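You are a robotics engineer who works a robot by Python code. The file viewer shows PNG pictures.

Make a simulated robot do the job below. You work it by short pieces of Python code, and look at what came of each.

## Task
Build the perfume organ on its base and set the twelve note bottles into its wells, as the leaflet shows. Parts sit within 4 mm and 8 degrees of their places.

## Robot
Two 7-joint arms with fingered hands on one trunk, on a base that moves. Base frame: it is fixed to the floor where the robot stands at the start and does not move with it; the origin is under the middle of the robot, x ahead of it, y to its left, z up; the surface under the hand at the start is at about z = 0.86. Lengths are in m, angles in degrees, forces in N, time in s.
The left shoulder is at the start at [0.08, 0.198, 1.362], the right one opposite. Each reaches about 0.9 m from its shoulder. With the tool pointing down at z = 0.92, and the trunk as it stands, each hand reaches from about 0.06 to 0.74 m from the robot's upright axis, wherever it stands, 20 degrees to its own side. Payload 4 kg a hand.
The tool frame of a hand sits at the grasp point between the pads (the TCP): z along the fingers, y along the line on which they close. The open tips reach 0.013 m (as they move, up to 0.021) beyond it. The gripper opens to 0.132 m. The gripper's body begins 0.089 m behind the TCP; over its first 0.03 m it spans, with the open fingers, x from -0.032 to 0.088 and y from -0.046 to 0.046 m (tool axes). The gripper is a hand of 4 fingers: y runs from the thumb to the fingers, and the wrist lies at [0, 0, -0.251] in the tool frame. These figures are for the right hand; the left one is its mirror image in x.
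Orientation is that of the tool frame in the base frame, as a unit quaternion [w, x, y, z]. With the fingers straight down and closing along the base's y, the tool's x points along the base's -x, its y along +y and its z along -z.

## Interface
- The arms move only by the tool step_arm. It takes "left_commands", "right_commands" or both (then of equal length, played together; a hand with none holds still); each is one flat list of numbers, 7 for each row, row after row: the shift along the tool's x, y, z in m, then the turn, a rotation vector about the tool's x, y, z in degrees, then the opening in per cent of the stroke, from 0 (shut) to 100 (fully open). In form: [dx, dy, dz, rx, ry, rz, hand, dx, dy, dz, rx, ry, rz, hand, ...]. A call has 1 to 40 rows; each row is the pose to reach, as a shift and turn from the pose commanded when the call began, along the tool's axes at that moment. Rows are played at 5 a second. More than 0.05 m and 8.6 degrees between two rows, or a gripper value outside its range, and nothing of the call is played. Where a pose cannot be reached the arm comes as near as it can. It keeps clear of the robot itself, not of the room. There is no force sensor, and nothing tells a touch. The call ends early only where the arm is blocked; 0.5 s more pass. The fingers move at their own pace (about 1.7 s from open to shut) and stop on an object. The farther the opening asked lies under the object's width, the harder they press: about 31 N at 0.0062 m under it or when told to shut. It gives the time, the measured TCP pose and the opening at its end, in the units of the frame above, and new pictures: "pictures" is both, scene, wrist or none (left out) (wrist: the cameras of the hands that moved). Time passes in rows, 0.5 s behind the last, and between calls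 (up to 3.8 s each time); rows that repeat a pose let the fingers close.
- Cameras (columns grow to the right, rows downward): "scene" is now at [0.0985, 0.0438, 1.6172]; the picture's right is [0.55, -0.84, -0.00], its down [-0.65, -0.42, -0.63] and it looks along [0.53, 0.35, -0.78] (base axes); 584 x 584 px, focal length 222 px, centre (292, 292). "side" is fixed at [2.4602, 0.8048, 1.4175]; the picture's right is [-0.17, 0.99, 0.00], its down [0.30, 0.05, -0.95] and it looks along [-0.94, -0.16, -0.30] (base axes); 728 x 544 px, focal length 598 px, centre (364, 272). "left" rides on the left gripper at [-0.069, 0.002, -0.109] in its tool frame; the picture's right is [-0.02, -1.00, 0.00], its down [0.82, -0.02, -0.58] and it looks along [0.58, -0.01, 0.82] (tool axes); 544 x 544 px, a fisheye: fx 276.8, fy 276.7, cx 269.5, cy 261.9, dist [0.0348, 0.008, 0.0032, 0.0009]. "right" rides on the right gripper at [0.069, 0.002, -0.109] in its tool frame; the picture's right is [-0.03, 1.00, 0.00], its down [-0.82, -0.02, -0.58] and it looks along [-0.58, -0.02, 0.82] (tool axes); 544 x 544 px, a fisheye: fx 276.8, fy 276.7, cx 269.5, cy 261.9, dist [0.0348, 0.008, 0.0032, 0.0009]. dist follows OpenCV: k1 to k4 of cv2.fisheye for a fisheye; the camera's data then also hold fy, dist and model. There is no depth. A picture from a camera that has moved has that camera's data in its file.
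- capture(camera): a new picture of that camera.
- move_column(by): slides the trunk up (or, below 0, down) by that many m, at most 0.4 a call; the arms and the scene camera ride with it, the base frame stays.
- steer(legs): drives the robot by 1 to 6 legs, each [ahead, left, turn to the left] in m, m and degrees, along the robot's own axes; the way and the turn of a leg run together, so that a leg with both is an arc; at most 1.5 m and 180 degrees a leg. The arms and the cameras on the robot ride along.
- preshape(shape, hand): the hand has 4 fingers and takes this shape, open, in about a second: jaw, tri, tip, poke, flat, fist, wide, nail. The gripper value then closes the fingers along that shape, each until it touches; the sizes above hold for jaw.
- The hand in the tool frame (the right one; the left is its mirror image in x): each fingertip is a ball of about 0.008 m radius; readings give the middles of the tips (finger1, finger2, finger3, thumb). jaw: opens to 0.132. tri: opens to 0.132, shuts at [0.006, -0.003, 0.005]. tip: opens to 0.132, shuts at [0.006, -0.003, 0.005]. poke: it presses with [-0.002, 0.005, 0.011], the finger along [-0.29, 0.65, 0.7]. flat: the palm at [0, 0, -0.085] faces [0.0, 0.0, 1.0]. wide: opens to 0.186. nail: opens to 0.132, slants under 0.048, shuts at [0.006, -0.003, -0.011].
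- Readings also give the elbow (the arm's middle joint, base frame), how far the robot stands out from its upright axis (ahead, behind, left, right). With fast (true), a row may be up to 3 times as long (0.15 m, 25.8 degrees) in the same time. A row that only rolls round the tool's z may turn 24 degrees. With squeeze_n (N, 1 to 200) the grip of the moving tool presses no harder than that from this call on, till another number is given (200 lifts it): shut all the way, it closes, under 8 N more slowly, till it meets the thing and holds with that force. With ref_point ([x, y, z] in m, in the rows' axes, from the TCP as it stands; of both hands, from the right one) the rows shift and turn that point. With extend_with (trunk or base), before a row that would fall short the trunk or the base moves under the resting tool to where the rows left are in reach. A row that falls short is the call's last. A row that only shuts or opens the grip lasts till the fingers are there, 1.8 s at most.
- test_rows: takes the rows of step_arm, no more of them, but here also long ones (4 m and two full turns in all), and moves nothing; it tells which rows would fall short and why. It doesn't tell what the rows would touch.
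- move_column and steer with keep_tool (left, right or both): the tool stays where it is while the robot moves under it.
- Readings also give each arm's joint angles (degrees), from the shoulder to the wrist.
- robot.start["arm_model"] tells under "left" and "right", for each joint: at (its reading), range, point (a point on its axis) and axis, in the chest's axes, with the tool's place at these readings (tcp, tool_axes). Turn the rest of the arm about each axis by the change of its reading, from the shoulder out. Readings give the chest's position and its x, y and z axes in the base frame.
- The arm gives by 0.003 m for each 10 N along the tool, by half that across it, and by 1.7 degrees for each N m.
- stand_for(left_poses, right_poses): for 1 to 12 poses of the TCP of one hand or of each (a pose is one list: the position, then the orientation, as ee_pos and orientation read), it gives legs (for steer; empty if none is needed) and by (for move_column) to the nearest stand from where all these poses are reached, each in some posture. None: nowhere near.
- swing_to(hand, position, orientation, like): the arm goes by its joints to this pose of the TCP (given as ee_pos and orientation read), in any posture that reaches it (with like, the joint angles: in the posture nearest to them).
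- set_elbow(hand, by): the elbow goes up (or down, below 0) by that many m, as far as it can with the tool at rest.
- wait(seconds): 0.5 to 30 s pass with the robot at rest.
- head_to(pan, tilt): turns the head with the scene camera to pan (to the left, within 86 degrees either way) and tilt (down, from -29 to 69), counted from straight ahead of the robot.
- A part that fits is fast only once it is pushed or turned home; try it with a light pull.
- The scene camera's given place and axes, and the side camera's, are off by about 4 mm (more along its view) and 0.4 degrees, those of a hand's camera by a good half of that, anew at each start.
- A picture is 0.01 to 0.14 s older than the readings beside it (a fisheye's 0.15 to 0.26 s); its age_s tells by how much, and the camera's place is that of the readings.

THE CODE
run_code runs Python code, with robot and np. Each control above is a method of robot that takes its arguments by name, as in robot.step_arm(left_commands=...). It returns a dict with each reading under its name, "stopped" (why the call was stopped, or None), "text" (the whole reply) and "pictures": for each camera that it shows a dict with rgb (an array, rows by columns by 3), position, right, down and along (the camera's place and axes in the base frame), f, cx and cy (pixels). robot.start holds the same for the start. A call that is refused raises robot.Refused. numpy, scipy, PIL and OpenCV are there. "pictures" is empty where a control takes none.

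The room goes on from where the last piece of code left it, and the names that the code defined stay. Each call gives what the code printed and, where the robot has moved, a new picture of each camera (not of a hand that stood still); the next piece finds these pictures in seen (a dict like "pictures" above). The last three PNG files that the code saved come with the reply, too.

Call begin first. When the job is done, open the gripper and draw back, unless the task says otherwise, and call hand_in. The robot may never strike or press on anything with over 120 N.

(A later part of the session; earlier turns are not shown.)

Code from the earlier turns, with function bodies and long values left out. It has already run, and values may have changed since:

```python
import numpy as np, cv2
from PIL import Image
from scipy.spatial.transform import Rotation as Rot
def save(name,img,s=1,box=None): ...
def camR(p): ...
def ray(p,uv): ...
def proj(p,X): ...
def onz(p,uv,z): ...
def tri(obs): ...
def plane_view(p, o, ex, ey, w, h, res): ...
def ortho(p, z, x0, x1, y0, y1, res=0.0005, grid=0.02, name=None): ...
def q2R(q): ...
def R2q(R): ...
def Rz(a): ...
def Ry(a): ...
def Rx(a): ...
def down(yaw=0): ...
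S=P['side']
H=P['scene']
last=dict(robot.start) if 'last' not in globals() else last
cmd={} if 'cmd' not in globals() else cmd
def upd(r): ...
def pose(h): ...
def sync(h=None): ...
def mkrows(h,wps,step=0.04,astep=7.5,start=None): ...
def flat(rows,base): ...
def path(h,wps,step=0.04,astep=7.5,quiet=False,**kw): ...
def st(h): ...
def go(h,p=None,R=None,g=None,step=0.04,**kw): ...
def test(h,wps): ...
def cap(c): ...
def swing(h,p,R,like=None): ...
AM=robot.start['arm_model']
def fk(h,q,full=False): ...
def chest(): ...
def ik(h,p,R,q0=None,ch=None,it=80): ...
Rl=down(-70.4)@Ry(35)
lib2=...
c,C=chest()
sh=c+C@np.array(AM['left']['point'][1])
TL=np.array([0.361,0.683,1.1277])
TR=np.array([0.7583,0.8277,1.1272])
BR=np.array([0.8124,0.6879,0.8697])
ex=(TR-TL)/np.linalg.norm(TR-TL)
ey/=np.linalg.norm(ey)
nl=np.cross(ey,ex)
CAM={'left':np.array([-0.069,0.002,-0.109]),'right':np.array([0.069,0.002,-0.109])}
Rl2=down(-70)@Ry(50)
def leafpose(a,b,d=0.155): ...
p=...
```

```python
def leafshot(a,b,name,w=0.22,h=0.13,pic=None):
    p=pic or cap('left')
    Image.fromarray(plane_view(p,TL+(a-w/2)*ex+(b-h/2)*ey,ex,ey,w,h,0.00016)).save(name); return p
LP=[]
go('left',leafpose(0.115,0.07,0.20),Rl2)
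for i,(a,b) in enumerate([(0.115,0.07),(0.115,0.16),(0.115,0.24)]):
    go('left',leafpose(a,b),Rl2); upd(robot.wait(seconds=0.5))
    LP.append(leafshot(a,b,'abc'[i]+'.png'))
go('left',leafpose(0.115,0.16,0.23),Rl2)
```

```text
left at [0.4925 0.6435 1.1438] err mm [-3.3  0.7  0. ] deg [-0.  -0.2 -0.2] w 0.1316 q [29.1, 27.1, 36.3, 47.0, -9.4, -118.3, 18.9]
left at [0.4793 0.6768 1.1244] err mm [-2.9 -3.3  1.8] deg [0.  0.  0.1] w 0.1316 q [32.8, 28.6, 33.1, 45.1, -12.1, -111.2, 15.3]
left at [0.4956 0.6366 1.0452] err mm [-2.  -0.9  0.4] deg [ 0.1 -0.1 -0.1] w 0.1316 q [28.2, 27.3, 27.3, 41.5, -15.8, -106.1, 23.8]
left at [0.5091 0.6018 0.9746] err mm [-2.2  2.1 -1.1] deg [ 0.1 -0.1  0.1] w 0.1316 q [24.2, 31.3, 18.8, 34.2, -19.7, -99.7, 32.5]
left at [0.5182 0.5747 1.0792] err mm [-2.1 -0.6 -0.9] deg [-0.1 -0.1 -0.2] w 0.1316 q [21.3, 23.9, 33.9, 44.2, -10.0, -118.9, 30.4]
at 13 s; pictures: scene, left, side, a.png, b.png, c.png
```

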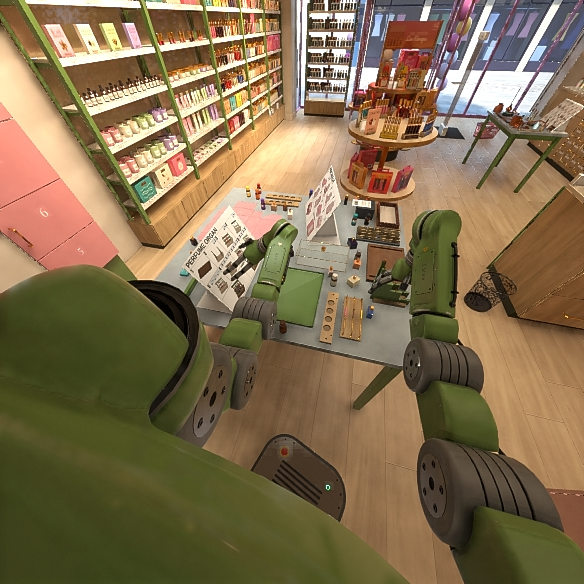

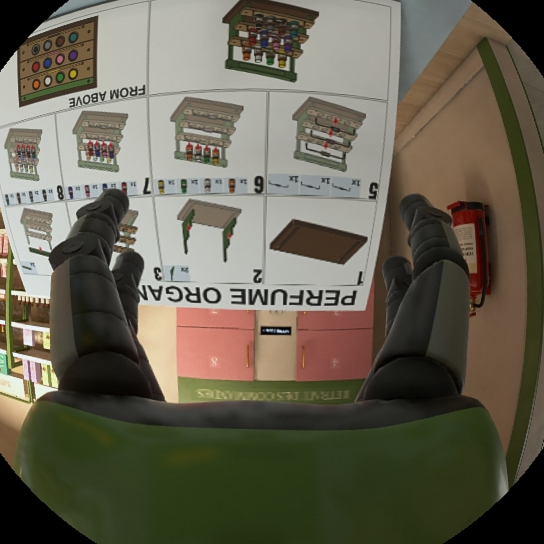

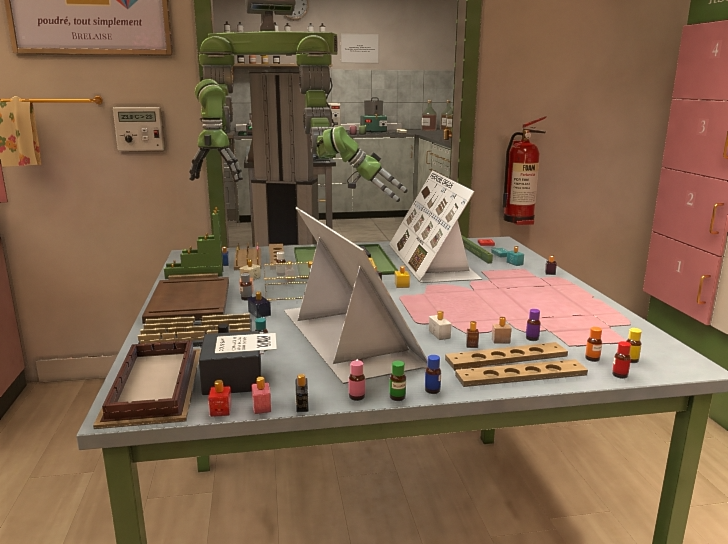

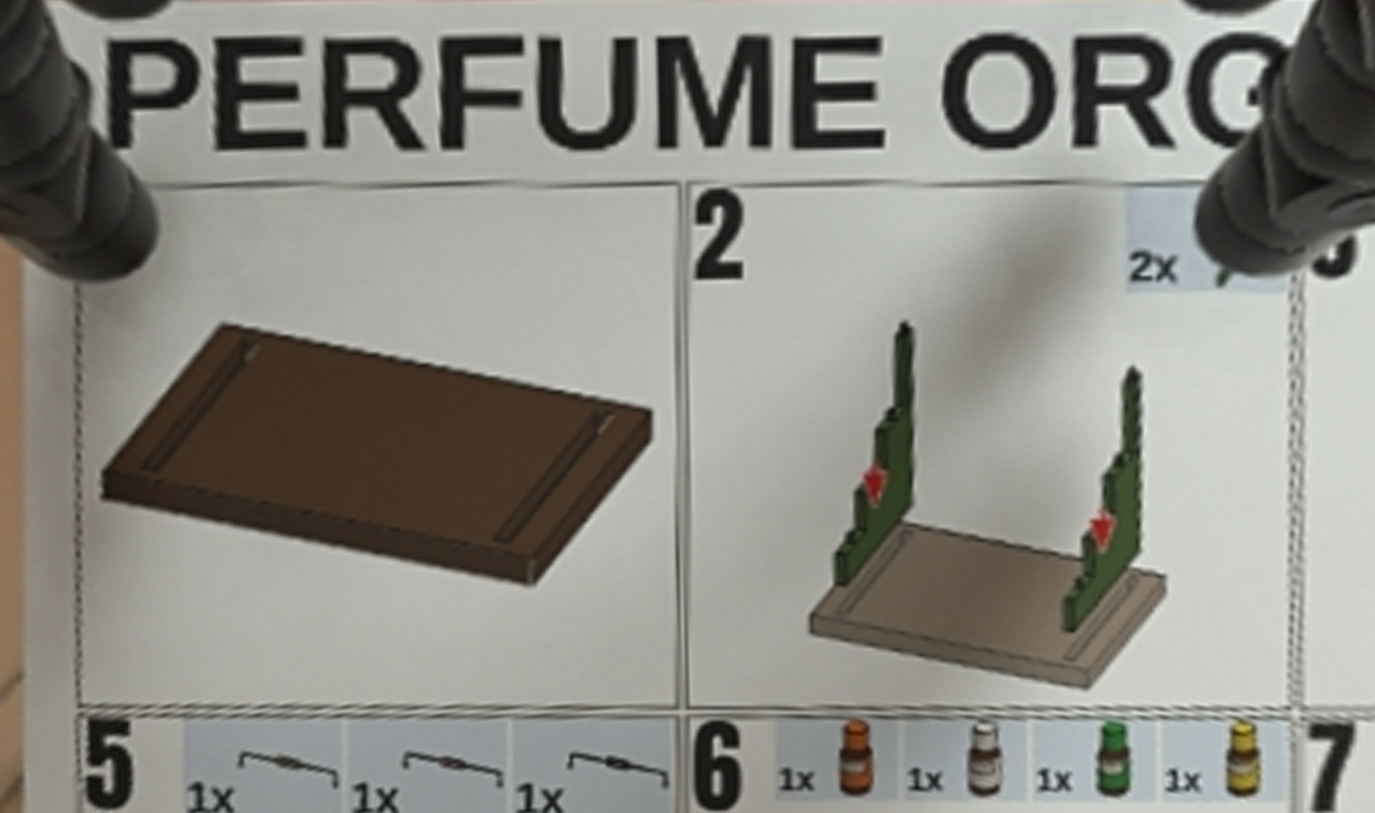

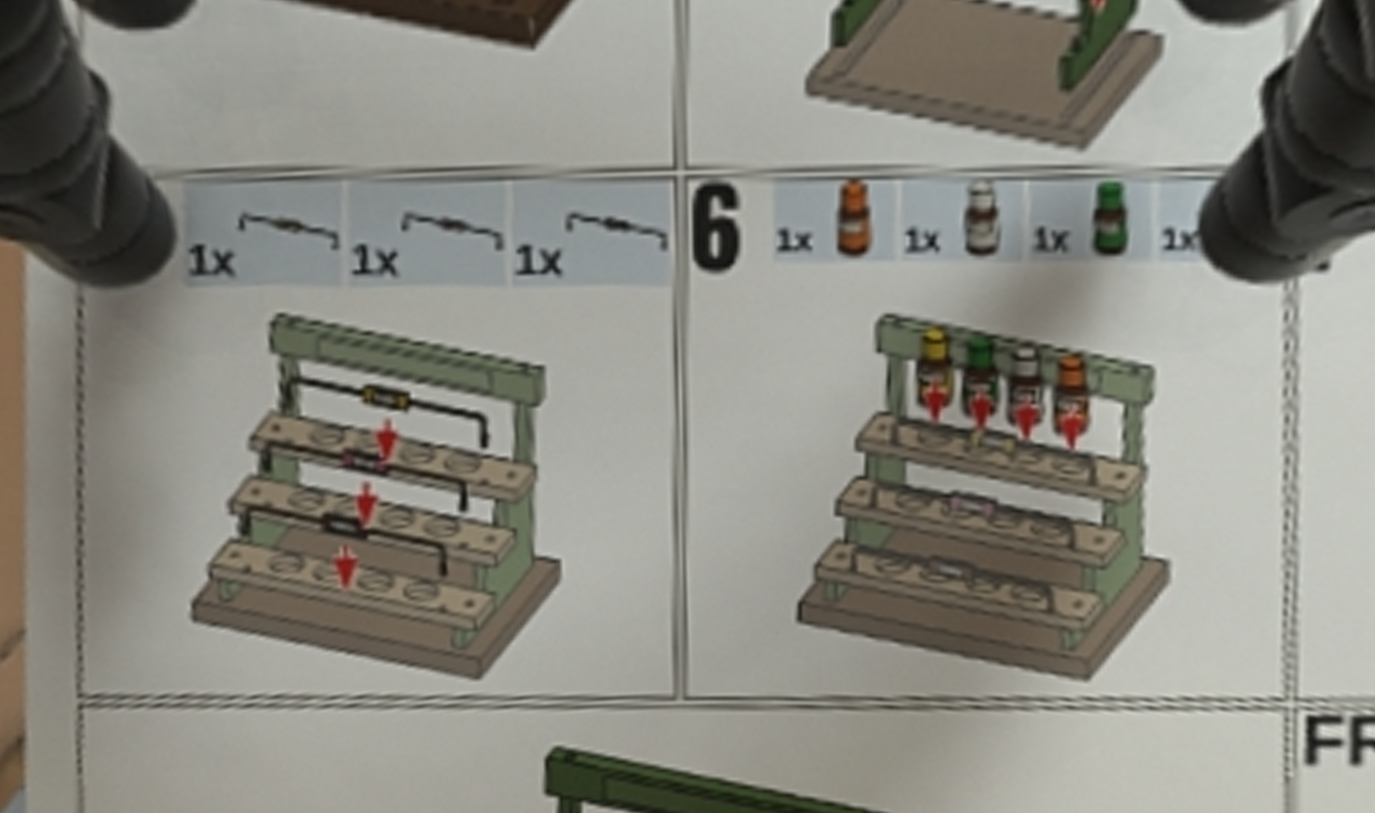

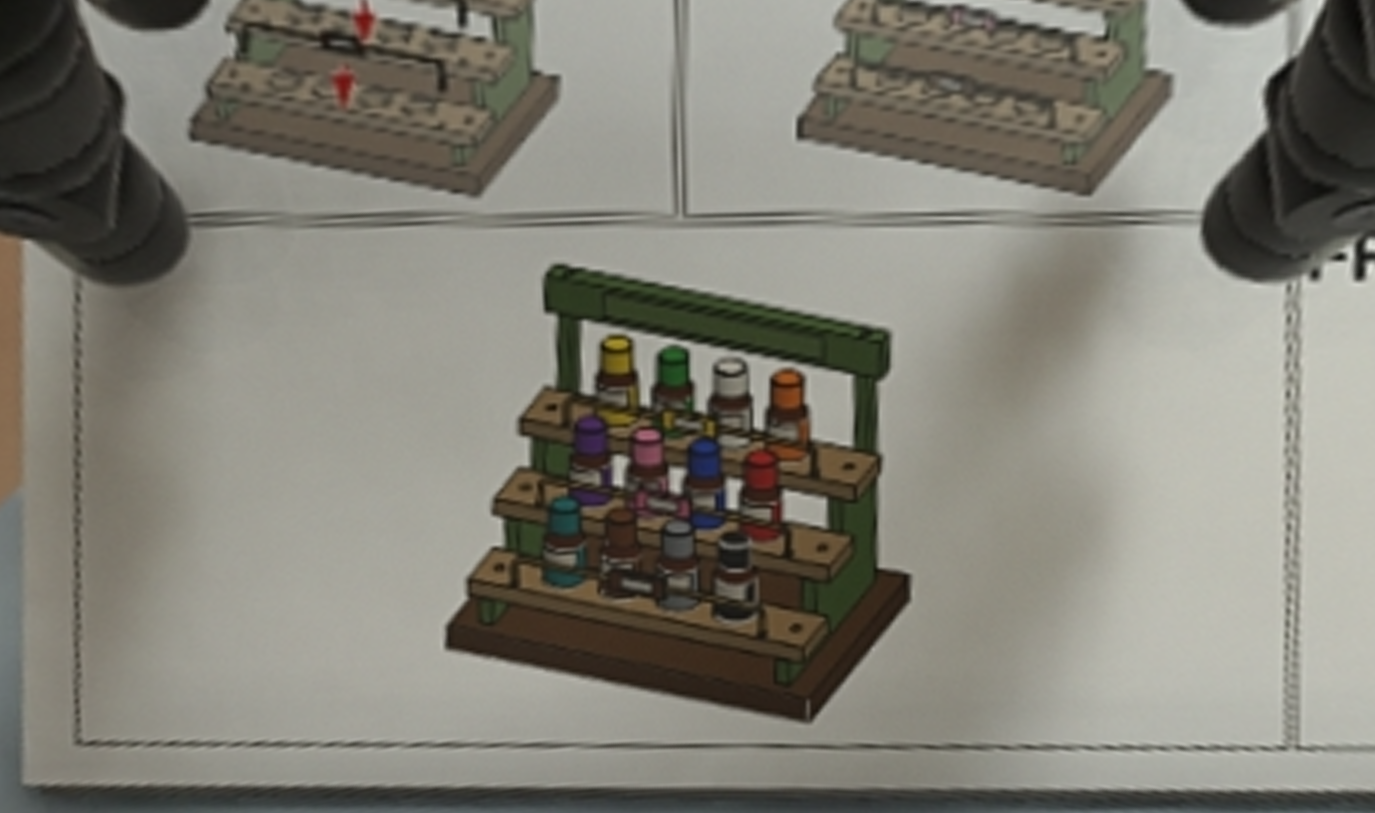

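```python
print(tri([(H,(389.7,247.5)),(S,(216,208))]), tri([(H,(390.5,253.5)),(S,(215,211))]))
print(last['left_ee_pos'], robot.wait(seconds=1)['left_ee_pos'], cmd['left'][0])
room=[]
for pan,tilt in [(-45,40),(10,35),(75,40)]:
    r=upd(robot.head_to(pan=pan,tilt=tilt)); room.append(r['pictures']['scene'])
for i in range(3): save('abc'[i]+'.png',room[i],1.6)
```

```text
(array([0.8549, 0.096 , 1.0715]), [0.2, 0.2]) (array([0.8386, 0.0842, 1.0592]), [0.0, 0.0])
[0.5182, 0.5747, 1.0792] [0.5179, 0.5747, 1.0793] [0.5203 0.5753 1.0801]
at 20 s; pictures: scene, side, a.png, b.png, c.png
```

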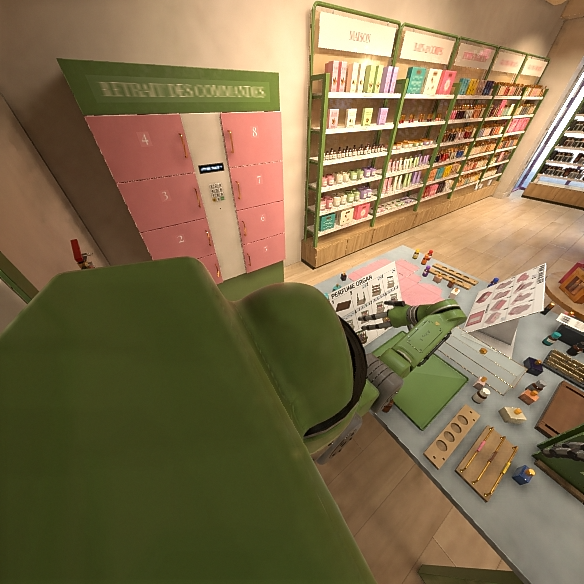

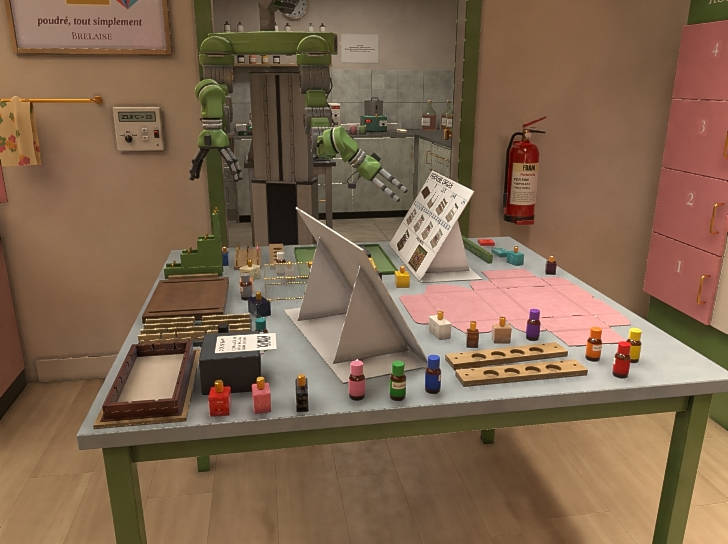

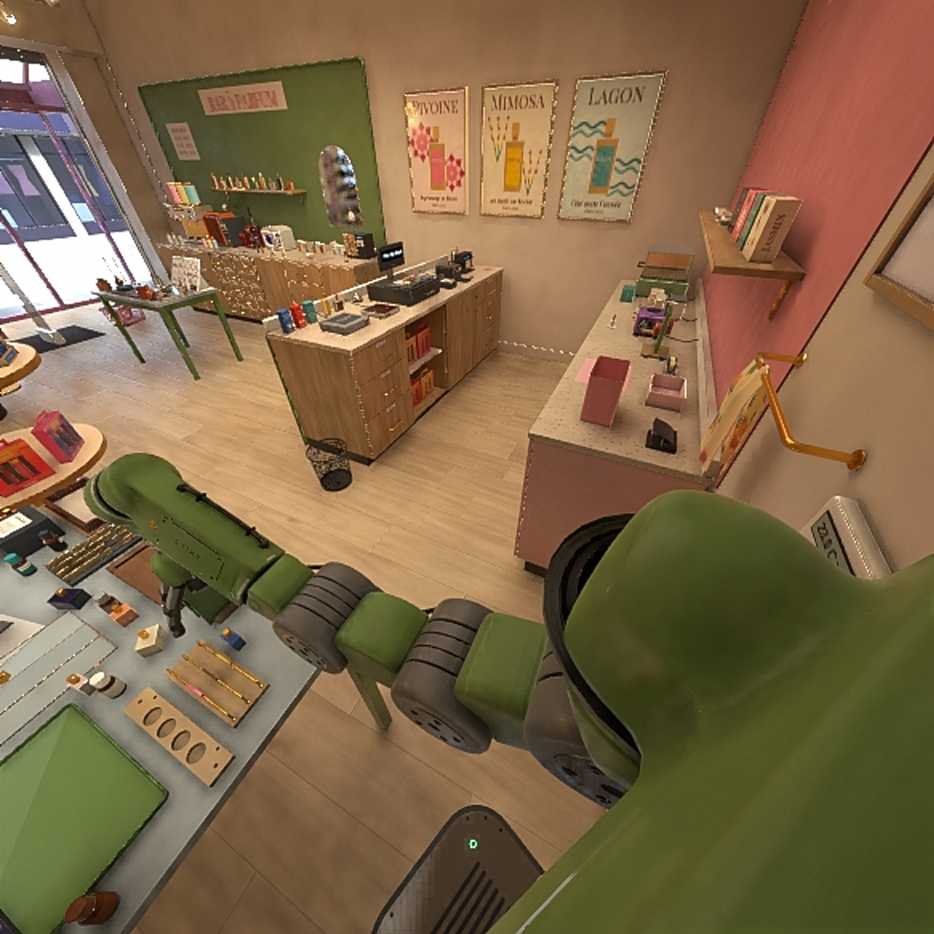

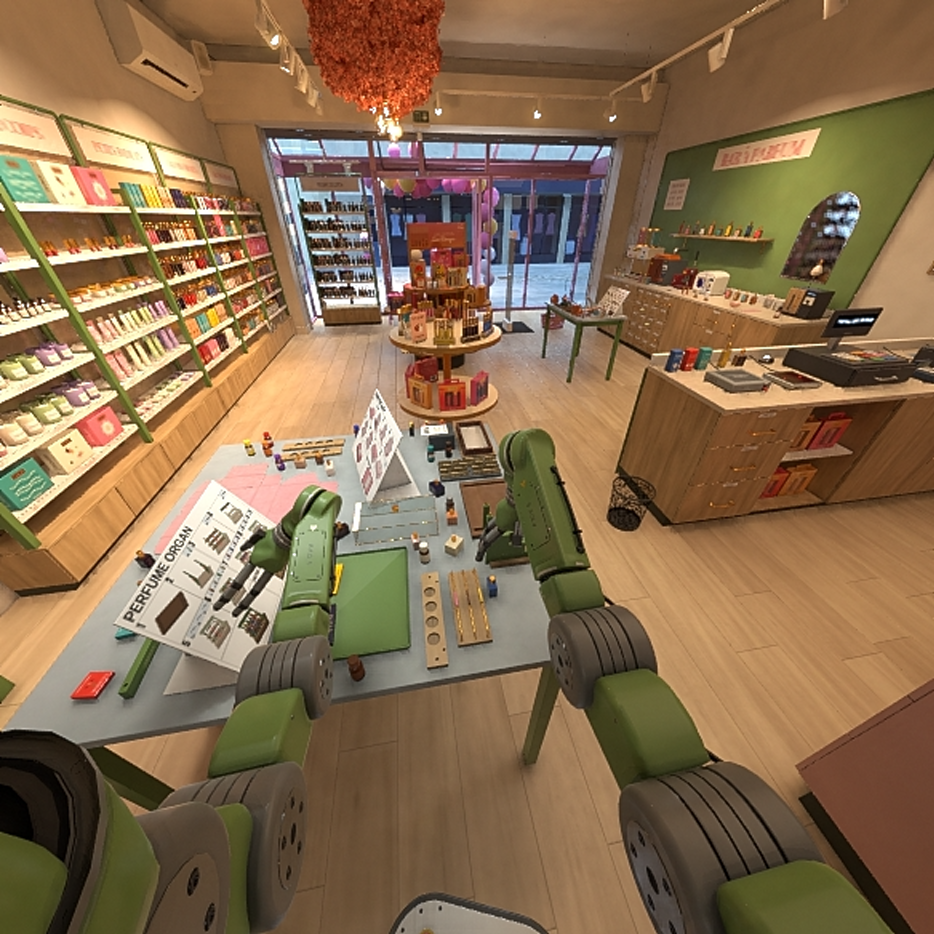

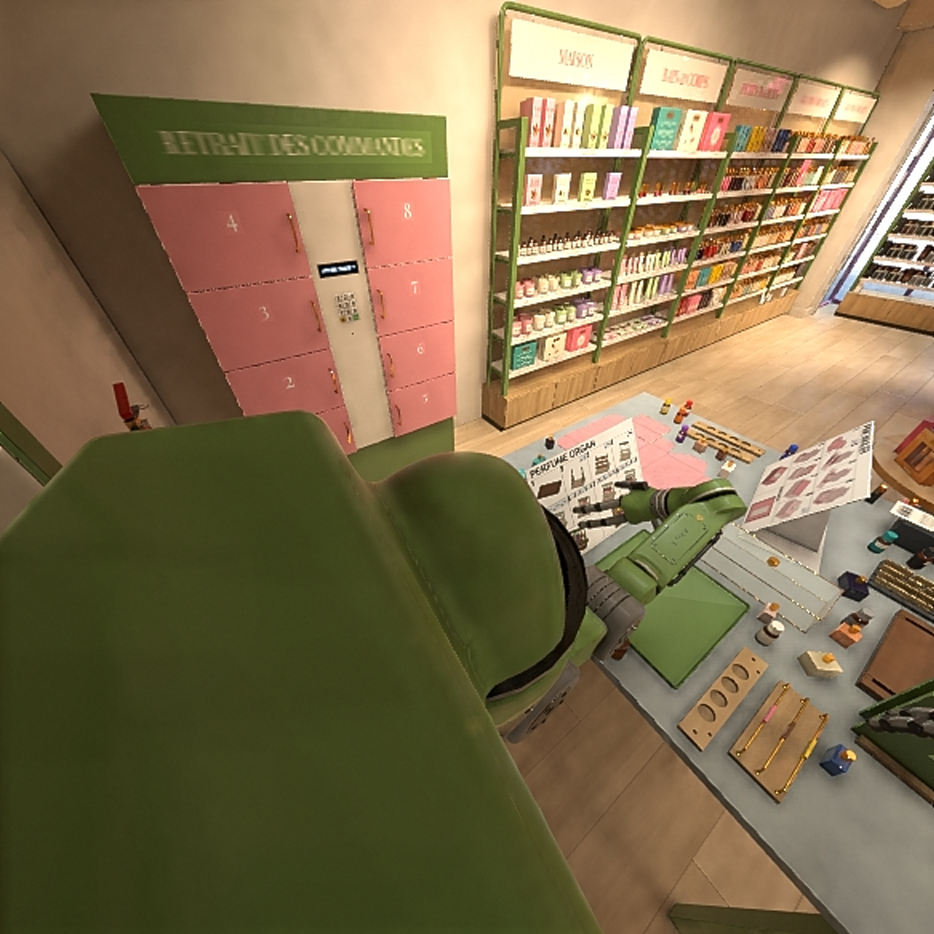

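```python
TA=20.0; TR_=Rz(TA); U=TR_[:,0]; V=TR_[:,1]
def T(p): return np.array(p)@TR_      # base -> table axes
def B(p): return np.array(p)@TR_.T    # table axes -> base
for n,i,uv,z in [('pink floor',0,(524,570),0),('pink top',0,(529,433),0.9),('pink top back',0,(700,478),0.9),('bin',0,(335,480),0),('till corner',0,(369,466),0),('till corner2',1,(618,478),0),('leg',1,(529,764),0),('round',1,(450,420),0.3),('round2',1,(445,351),0.75),('shelf',1,(75,590),0),('shelf2',1,(230,410),0),('locker',2,(455,450),0),
   ('tab near R',0,(318,672),0.86),('tab far L',1,(220,445),0.86),('tab near L',1,(5,733),0.86),('base front',0,(470,806),0.25)]:
    print(n,T(onz(room[i],np.array(uv)/1.6,z)))
print(T([1.692,0.1929,0.86]),T([1.3031,1.3296,0.86]),T([0.591,-0.1996,0.86]))
go('right',[0.66,-0.2,1.13])
r=upd(robot.steer(legs=[[0.15,0.04,0]])); sync(); print(r['text'])
```

```text
pink floor [ 0.2616 -1.2534  0.    ]
pink top [ 0.3379 -1.2441  0.9   ]
pink top back [-0.2669 -1.2344  0.9   ]
bin [ 1.7108 -1.3906  0.    ]
till corner [ 1.5877 -1.6204  0.    ]
till corner2 [ 2.1533 -1.6133  0.    ]
leg [ 0.5302 -0.3387  0.    ]
round [ 2.8022 -0.3522  0.3   ]
round2 [ 3.2371 -0.3796  0.75  ]
shelf [1.7144 1.9207 0.    ]
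shelf2 [4.0158 1.8935 0.    ]
locker [1.2779 1.9432 0.    ]
tab near R [ 0.4909 -0.2274  0.86  ]
tab far L [1.6742 0.8405 0.86  ]
tab near L [0.5548 0.8388 0.86  ]
base front [ 0.126  -0.2375  0.25  ]
[ 1.6559 -0.3974  0.86  ] [1.6793 0.8037 0.86  ] [ 0.4871 -0.3897  0.86  ]
right at [ 0.6563 -0.1982  1.1336] err mm [-3.7  1.8  3.6] deg [-0.  -0.1  0. ] w 0.1319 q [0.2, 39.7, 35.4, 39.0, 117.2, 151.1, 27.1]
time: 24.2
left_ee_pos: [0.6701, 0.6142, 1.0818]
left_orientation: [-0.347, 0.52, 0.742, 0.242]
left_grip_width: 0.1316
left_shape: jaw
left_fingertips: [[-0.0184, 0.0745, 0.0043], [0.0185, 0.0736, 0.0052], [0.0176, -0.0735, 0.0051], [-0.0184, -0.0736, 0.0052]]
left_joint angles: [21.3, 24.5, 32.1, 45.4, -10.0, -119.1, 30.4]
left_elbow: [0.4462, 0.3193, 1.2188]
right_ee_pos: [0.807, -0.1579, 1.1346]
right_orientation: [-0.002, 0.0, 1.0, 0.0]
right_grip_width: 0.1319
right_shape: jaw
right_fingertips: [[0.0182, 0.0743, 0.0051], [-0.0178, 0.0736, 0.0053], [-0.0187, -0.0735, 0.0046], [0.0179, -0.0742, 0.0051]]
right_joint angles: [0.2, 39.8, 35.8, 38.7, 116.9, 151.5, 26.8]
right_elbow: [0.5087, -0.1562, 1.298]
trunk travel left (down, up): [-0.842, -0.002]
robot x, y, heading: [0.1496, 0.0417, 0.0]
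stands out: [0.718, 0.275, 0.627, 0.281]
chest position: [0.1571, 0.0416, 1.4336]
chest axes: [[1.0, 0.0002, -0.0051], [-0.0002, 1.0, -0.0012], [0.0051, 0.0012, 1.0]]
head pan, tilt: [75.0, 40.0]
at 24 s; pictures: scene, right, left, side
```

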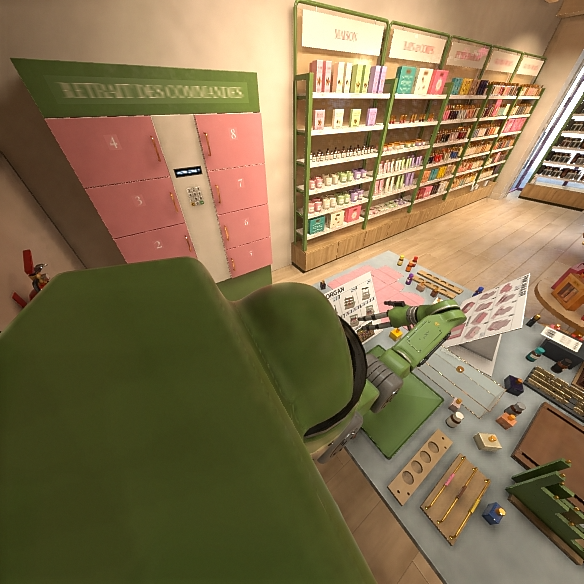

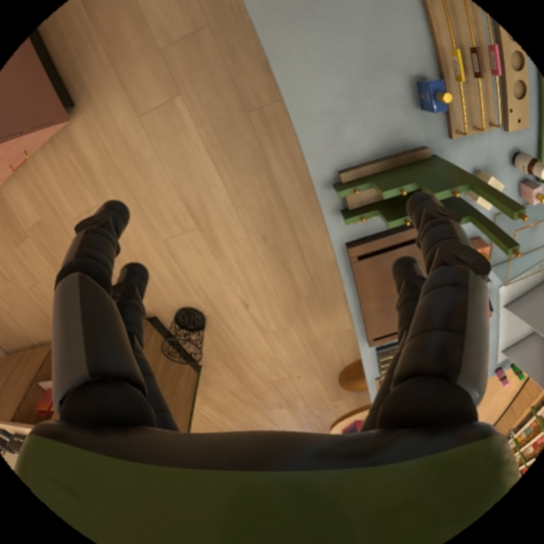

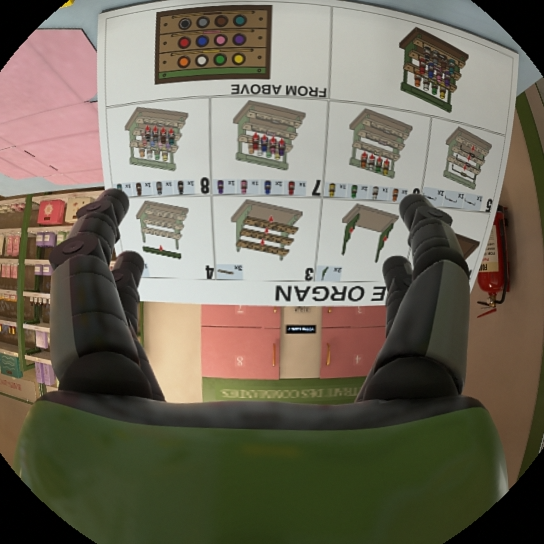

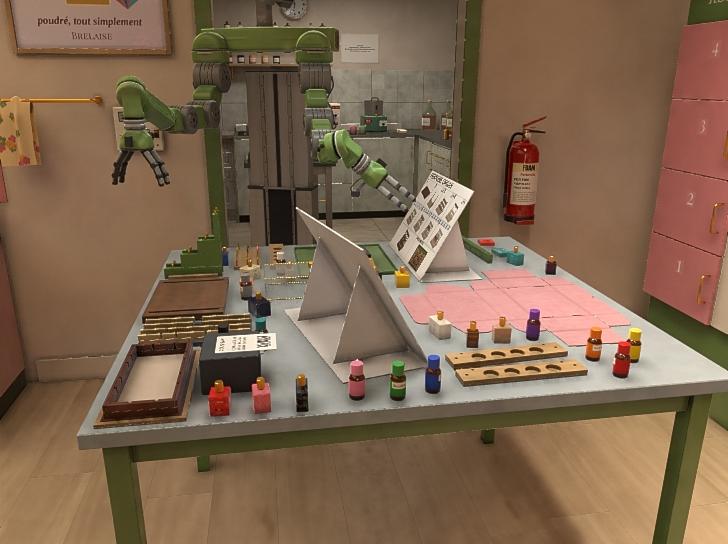

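```python
go('left',leafpose(0.30,0.07,0.20),Rl2)
for i,(a,b) in enumerate([(0.305,0.06),(0.305,0.15),(0.305,0.245)]):
    go('left',leafpose(a,b,0.158),Rl2); upd(robot.wait(seconds=0.5))
    LP.append(leafshot(a+0.008,b+0.008,'abc'[i]+'.png'))
go('left',leafpose(0.30,0.16,0.25),Rl2)
```

```text
left at [0.6685 0.7067 1.143 ] err mm [-1.2  0.6 -0.5] deg [-0.  0. -0.] w 0.1316 q [29.9, 38.3, 28.1, 37.8, -12.5, -111.8, 19.5]
left at [0.6577 0.7486 1.1331] err mm [-2.3  1.2  0.6] deg [-0.2  0.   0.1] w 0.1316 q [33.8, 42.9, 23.7, 34.1, -15.2, -104.6, 16.0]
left at [0.6718 0.707  1.0567] err mm [-3.6  2.2  2. ] deg [-0.1 -0.1  0. ] w 0.1316 q [29.7, 41.5, 18.1, 31.1, -18.8, -99.7, 24.0]
left at [0.6911 0.6608 0.9744] err mm [-0.5  0.9  1.8] deg [ 0.1 -0.   0.1] w 0.1316 q [24.7, 59.6, -6.6, 17.1, -27.1, -87.6, 38.6]
left at [0.6965 0.6218 1.0898] err mm [-3.7 -0.2  0.6] deg [-0.  0. -0.] w 0.1316 q [20.9, 35.2, 23.3, 41.3, -10.9, -117.3, 31.4]
at 33 s; pictures: scene, left, side, a.png, b.png, c.png
```

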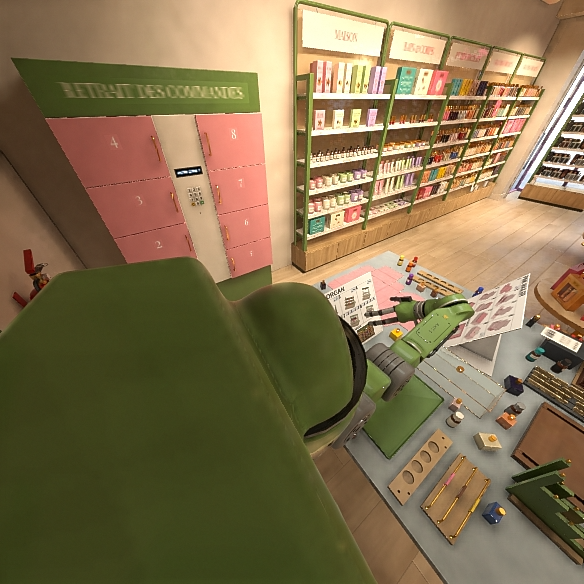

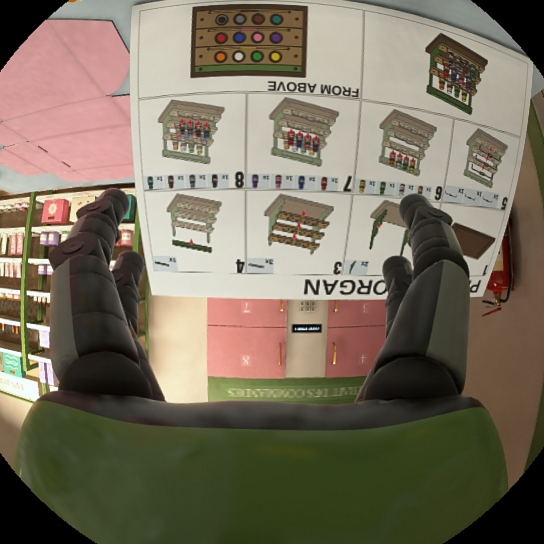

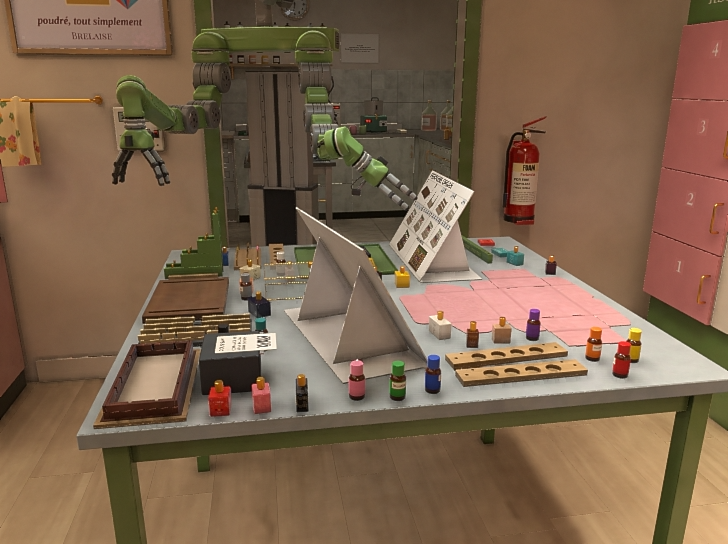

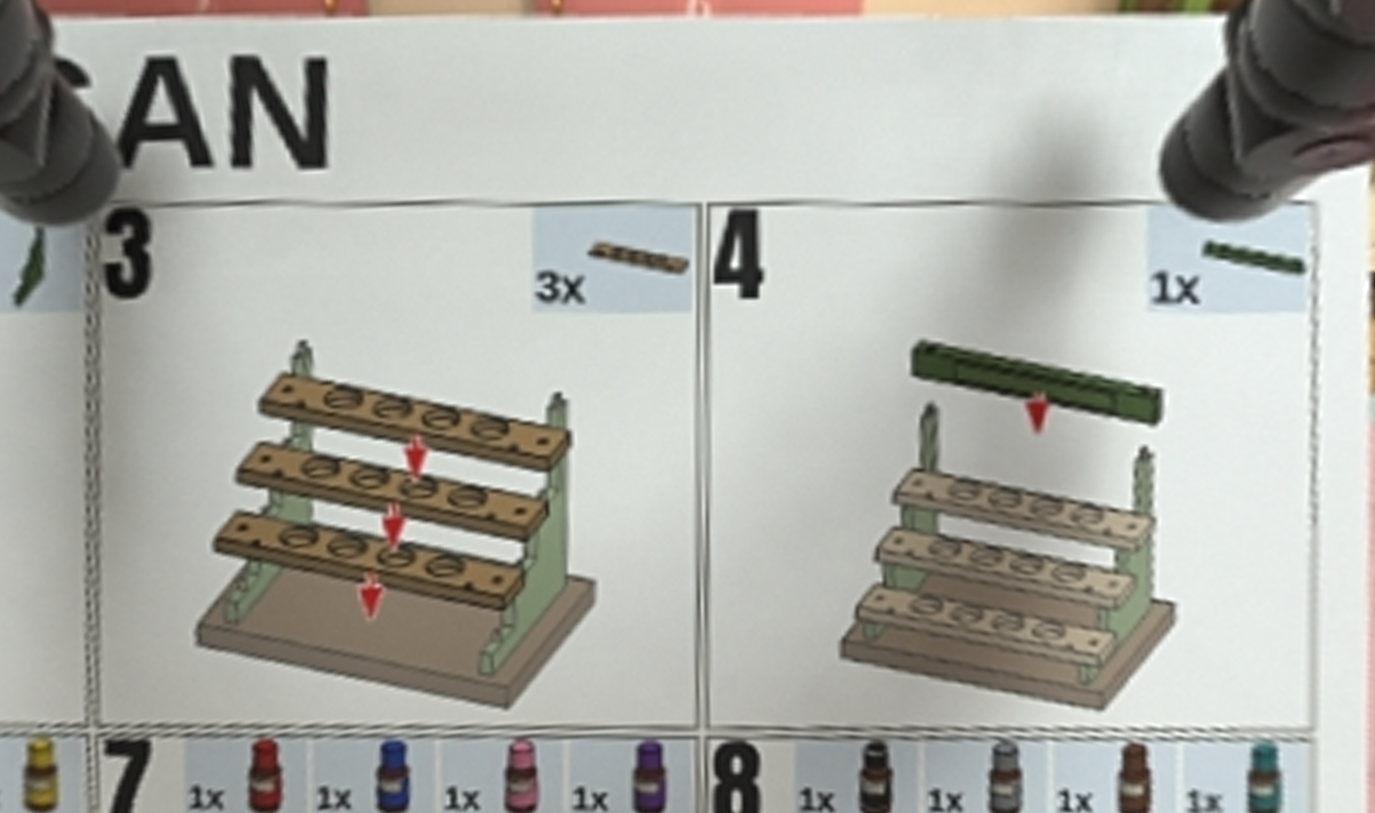

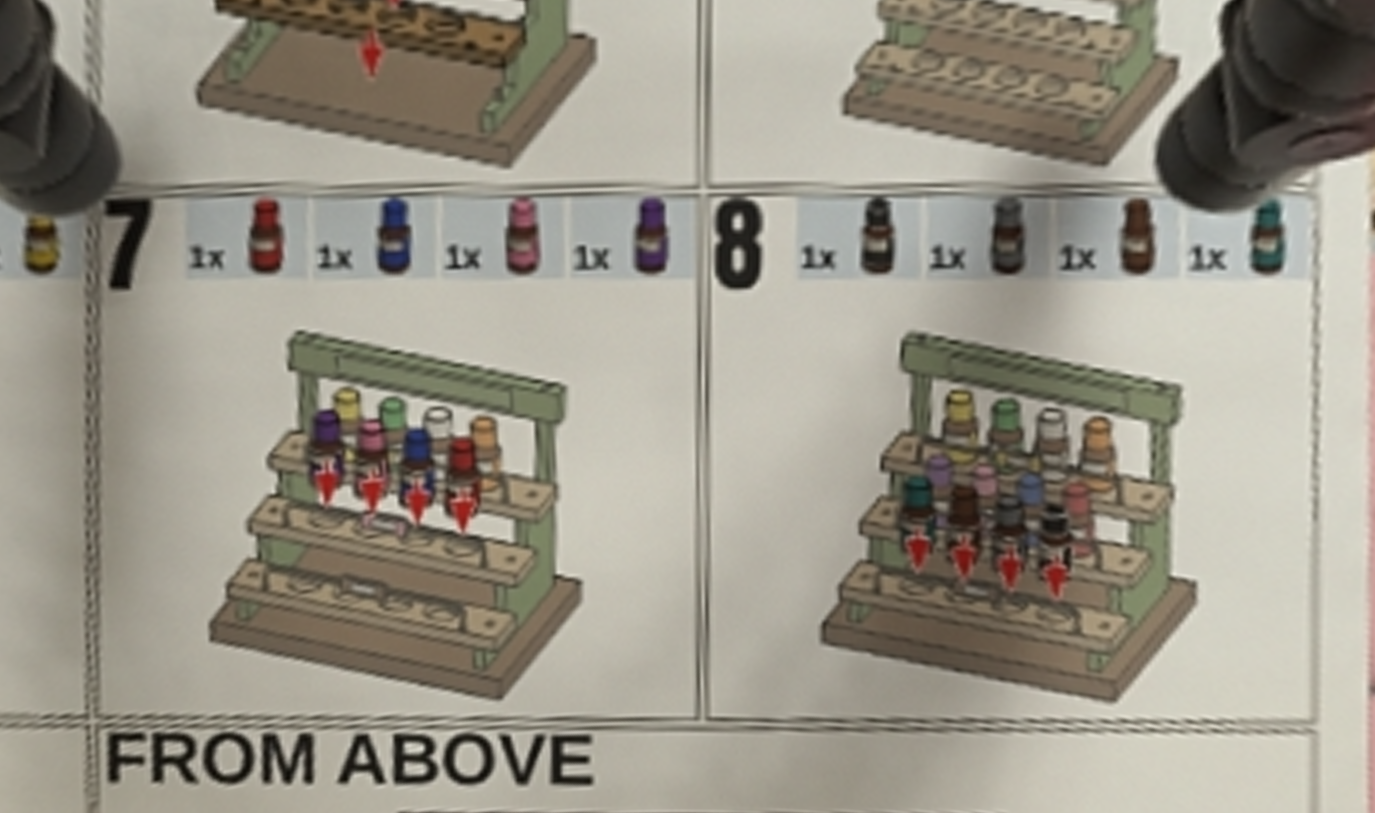

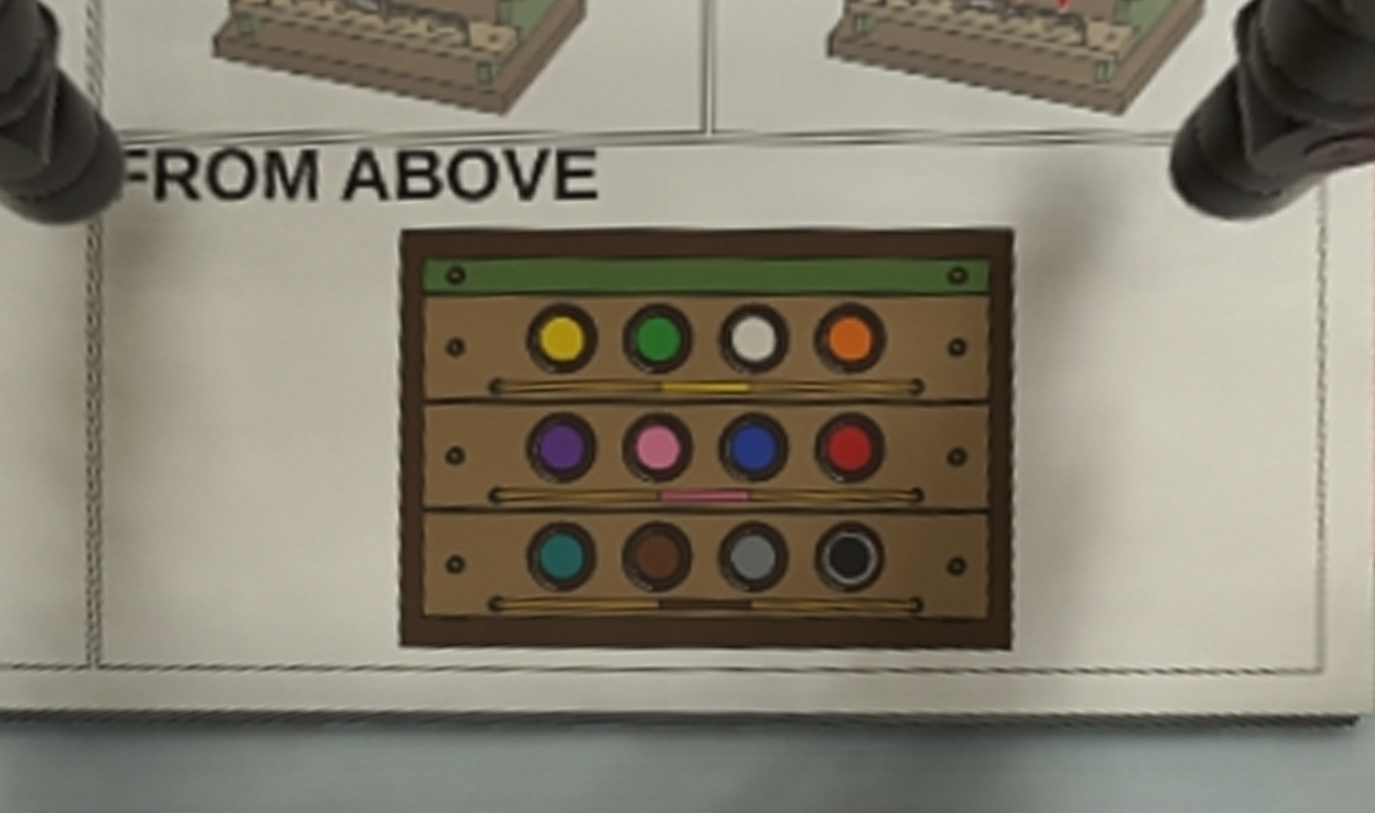

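```python
lib3 = r'''
TA=20.0; TR_=Rz(TA)
def T(p): return np.array(p,float)@TR_
def B(p): return np.array(p,float)@TR_.T
CAL={} if 'CAL' not in globals() else CAL
def tpic(p,name=None):
    if p.get('T'): return p
    q=dict(p); q['T']=True; q['cam']=name
    for k in('position','right','down','along'): q[k]=T(p[k])
    q['raw']=(q['position'].copy(),camR(q))
    return recal(q)
def recal(q):
    c=CAL.get(q['cam']); p0,R0=q['raw']
    if c is not None:
        q['position']=p0+R0@c[:3]; R=R0@Rot.from_rotvec(c[3:6]).as_matrix()
        q['right'],q['down'],q['along']=R.T
    return q
def pose(h): return T(last[h+'_ee_pos']),TR_.T@q2R(last[h+'_orientation'])
def chest(): return T(last['chest position']),TR_.T@np.array(last['chest axes']).T
def cap(c):
    r=robot.capture(camera=c); upd(r); p=tpic(r['pictures'][c],c)
    if c in('left','right'): p['tcp']=pose(c)
    return p
def swing(h,p,R,like=None):
    kw={} if like is None else {'like':[float(x) for x in like]}
    r=upd(robot.swing_to(hand=h,position=[float(x) for x in B(p)],orientation=R2q(TR_@R),**kw))
    if r['stopped']: print('STOPPED',r['stopped']); sync(h)
    else: cmd[h]=(np.array(p,float),R)
    st(h); return r
def where():
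    x,y,a=last['robot x, y, heading']; p=T([x,y,0]); return np.array([p[0],p[1],a-TA])
def leg(cur,u,v,a):
    # one leg from cur to (u,v,a), taking the leg as an arc of constant twist
    da=(a-cur[2]+180)%360-180; d=Rz(-cur[2])[:2,:2]@np.array([u-cur[0],v-cur[1]]); t=np.radians(da)
    if abs(t)>1e-4:
        M=np.array([[np.sin(t),-(1-np.cos(t))],[1-np.cos(t),np.sin(t)]])/t; d=np.linalg.solve(M,d)
    return [float(d[0]),float(d[1]),float(da)]
def drive(*pts,**kw):
    for u,v,a in pts:
        r=upd(robot.steer(legs=[leg(where(),u,v,a)],**kw)); sync()
        print('robot',where().round(3),'out',last['stands out'])
        if r['stopped'] or 'bump' in r['text']: print(r['text']); raise RuntimeError('drive stopped')
    return r
def head(pan,tilt):
    r=upd(robot.head_to(pan=pan,tilt=tilt)); return tpic(r['pictures']['scene'],'scene')
def wait(s=0.5): return upd(robot.wait(seconds=s))
'''
open('lib3.py','w').write(lib3); exec(lib3); sync()
S=tpic(S,'side'); H=tpic(H,'scene')
print(where(),pose('left'),pose('right'))
print(ik('left',[0.72,0.1,1.08],down(-90)),ik('left',[0.72,0.1,1.08],down(180)),ik('left',[0.72,0.1,1.08],down(0)))
go('left',[0.76,0.2,1.10],down(-90)@Ry(10))
go('left',[0.72,0.0,1.06],down(-90))
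p=cap('left'); print(p['position'],p['age_s'])
ortho(p,0.874,0.5,0.95,-0.35,0.15,0.0004,0.05,'a.png');
```

```text
[  0.1547  -0.012  -20.    ] (array([0.8672, 0.3461, 1.0898]), array([[ 0.0009,  1.    , -0.0001],
       [ 0.6432, -0.0005,  0.7657],
       [ 0.7657, -0.0007, -0.6432]])) (array([ 0.7044, -0.4259,  1.1367]), array([[-0.9397,  0.342 , -0.0019],
       [ 0.342 ,  0.9397,  0.0007],
       [ 0.002 ,  0.    , -1.    ]]))
(array([  13.9813,  -11.9752,   77.3056,   50.4819,   66.9374, -155.9211,   72.9344]), np.float64(3.51784707384483e-05)) (array([  13.992 ,  -10.1632,   72.8267,   54.8867,   72.1401, -161.6509,  -11.8753]), np.float64(5.2158263351571115e-06)) (array([  13.9699,  -16.738 ,   92.3712,   33.5728,   54.3118, -140.4394,  150.3181]), np.float64(2.0142048458666704e-05))
left at [0.7595 0.2001 1.0996] err mm [-0.5  0.1 -0.4] deg [-0.1 -0.2  0.2] w 0.1316 q [21.6, -1.5, 75.3, 41.1, 51.7, -150.8, 56.5]
left at [ 0.7219 -0.      1.0617] err mm [ 1.9 -0.   1.7] deg [-0.  -0.2  0. ] w 0.1316 q [1.1, -9.6, 81.8, 36.6, 53.3, -139.2, 72.2]
[ 0.7224 -0.0678  1.1702] 0.222
at 37 s; pictures: scene, left, side, a.png
```

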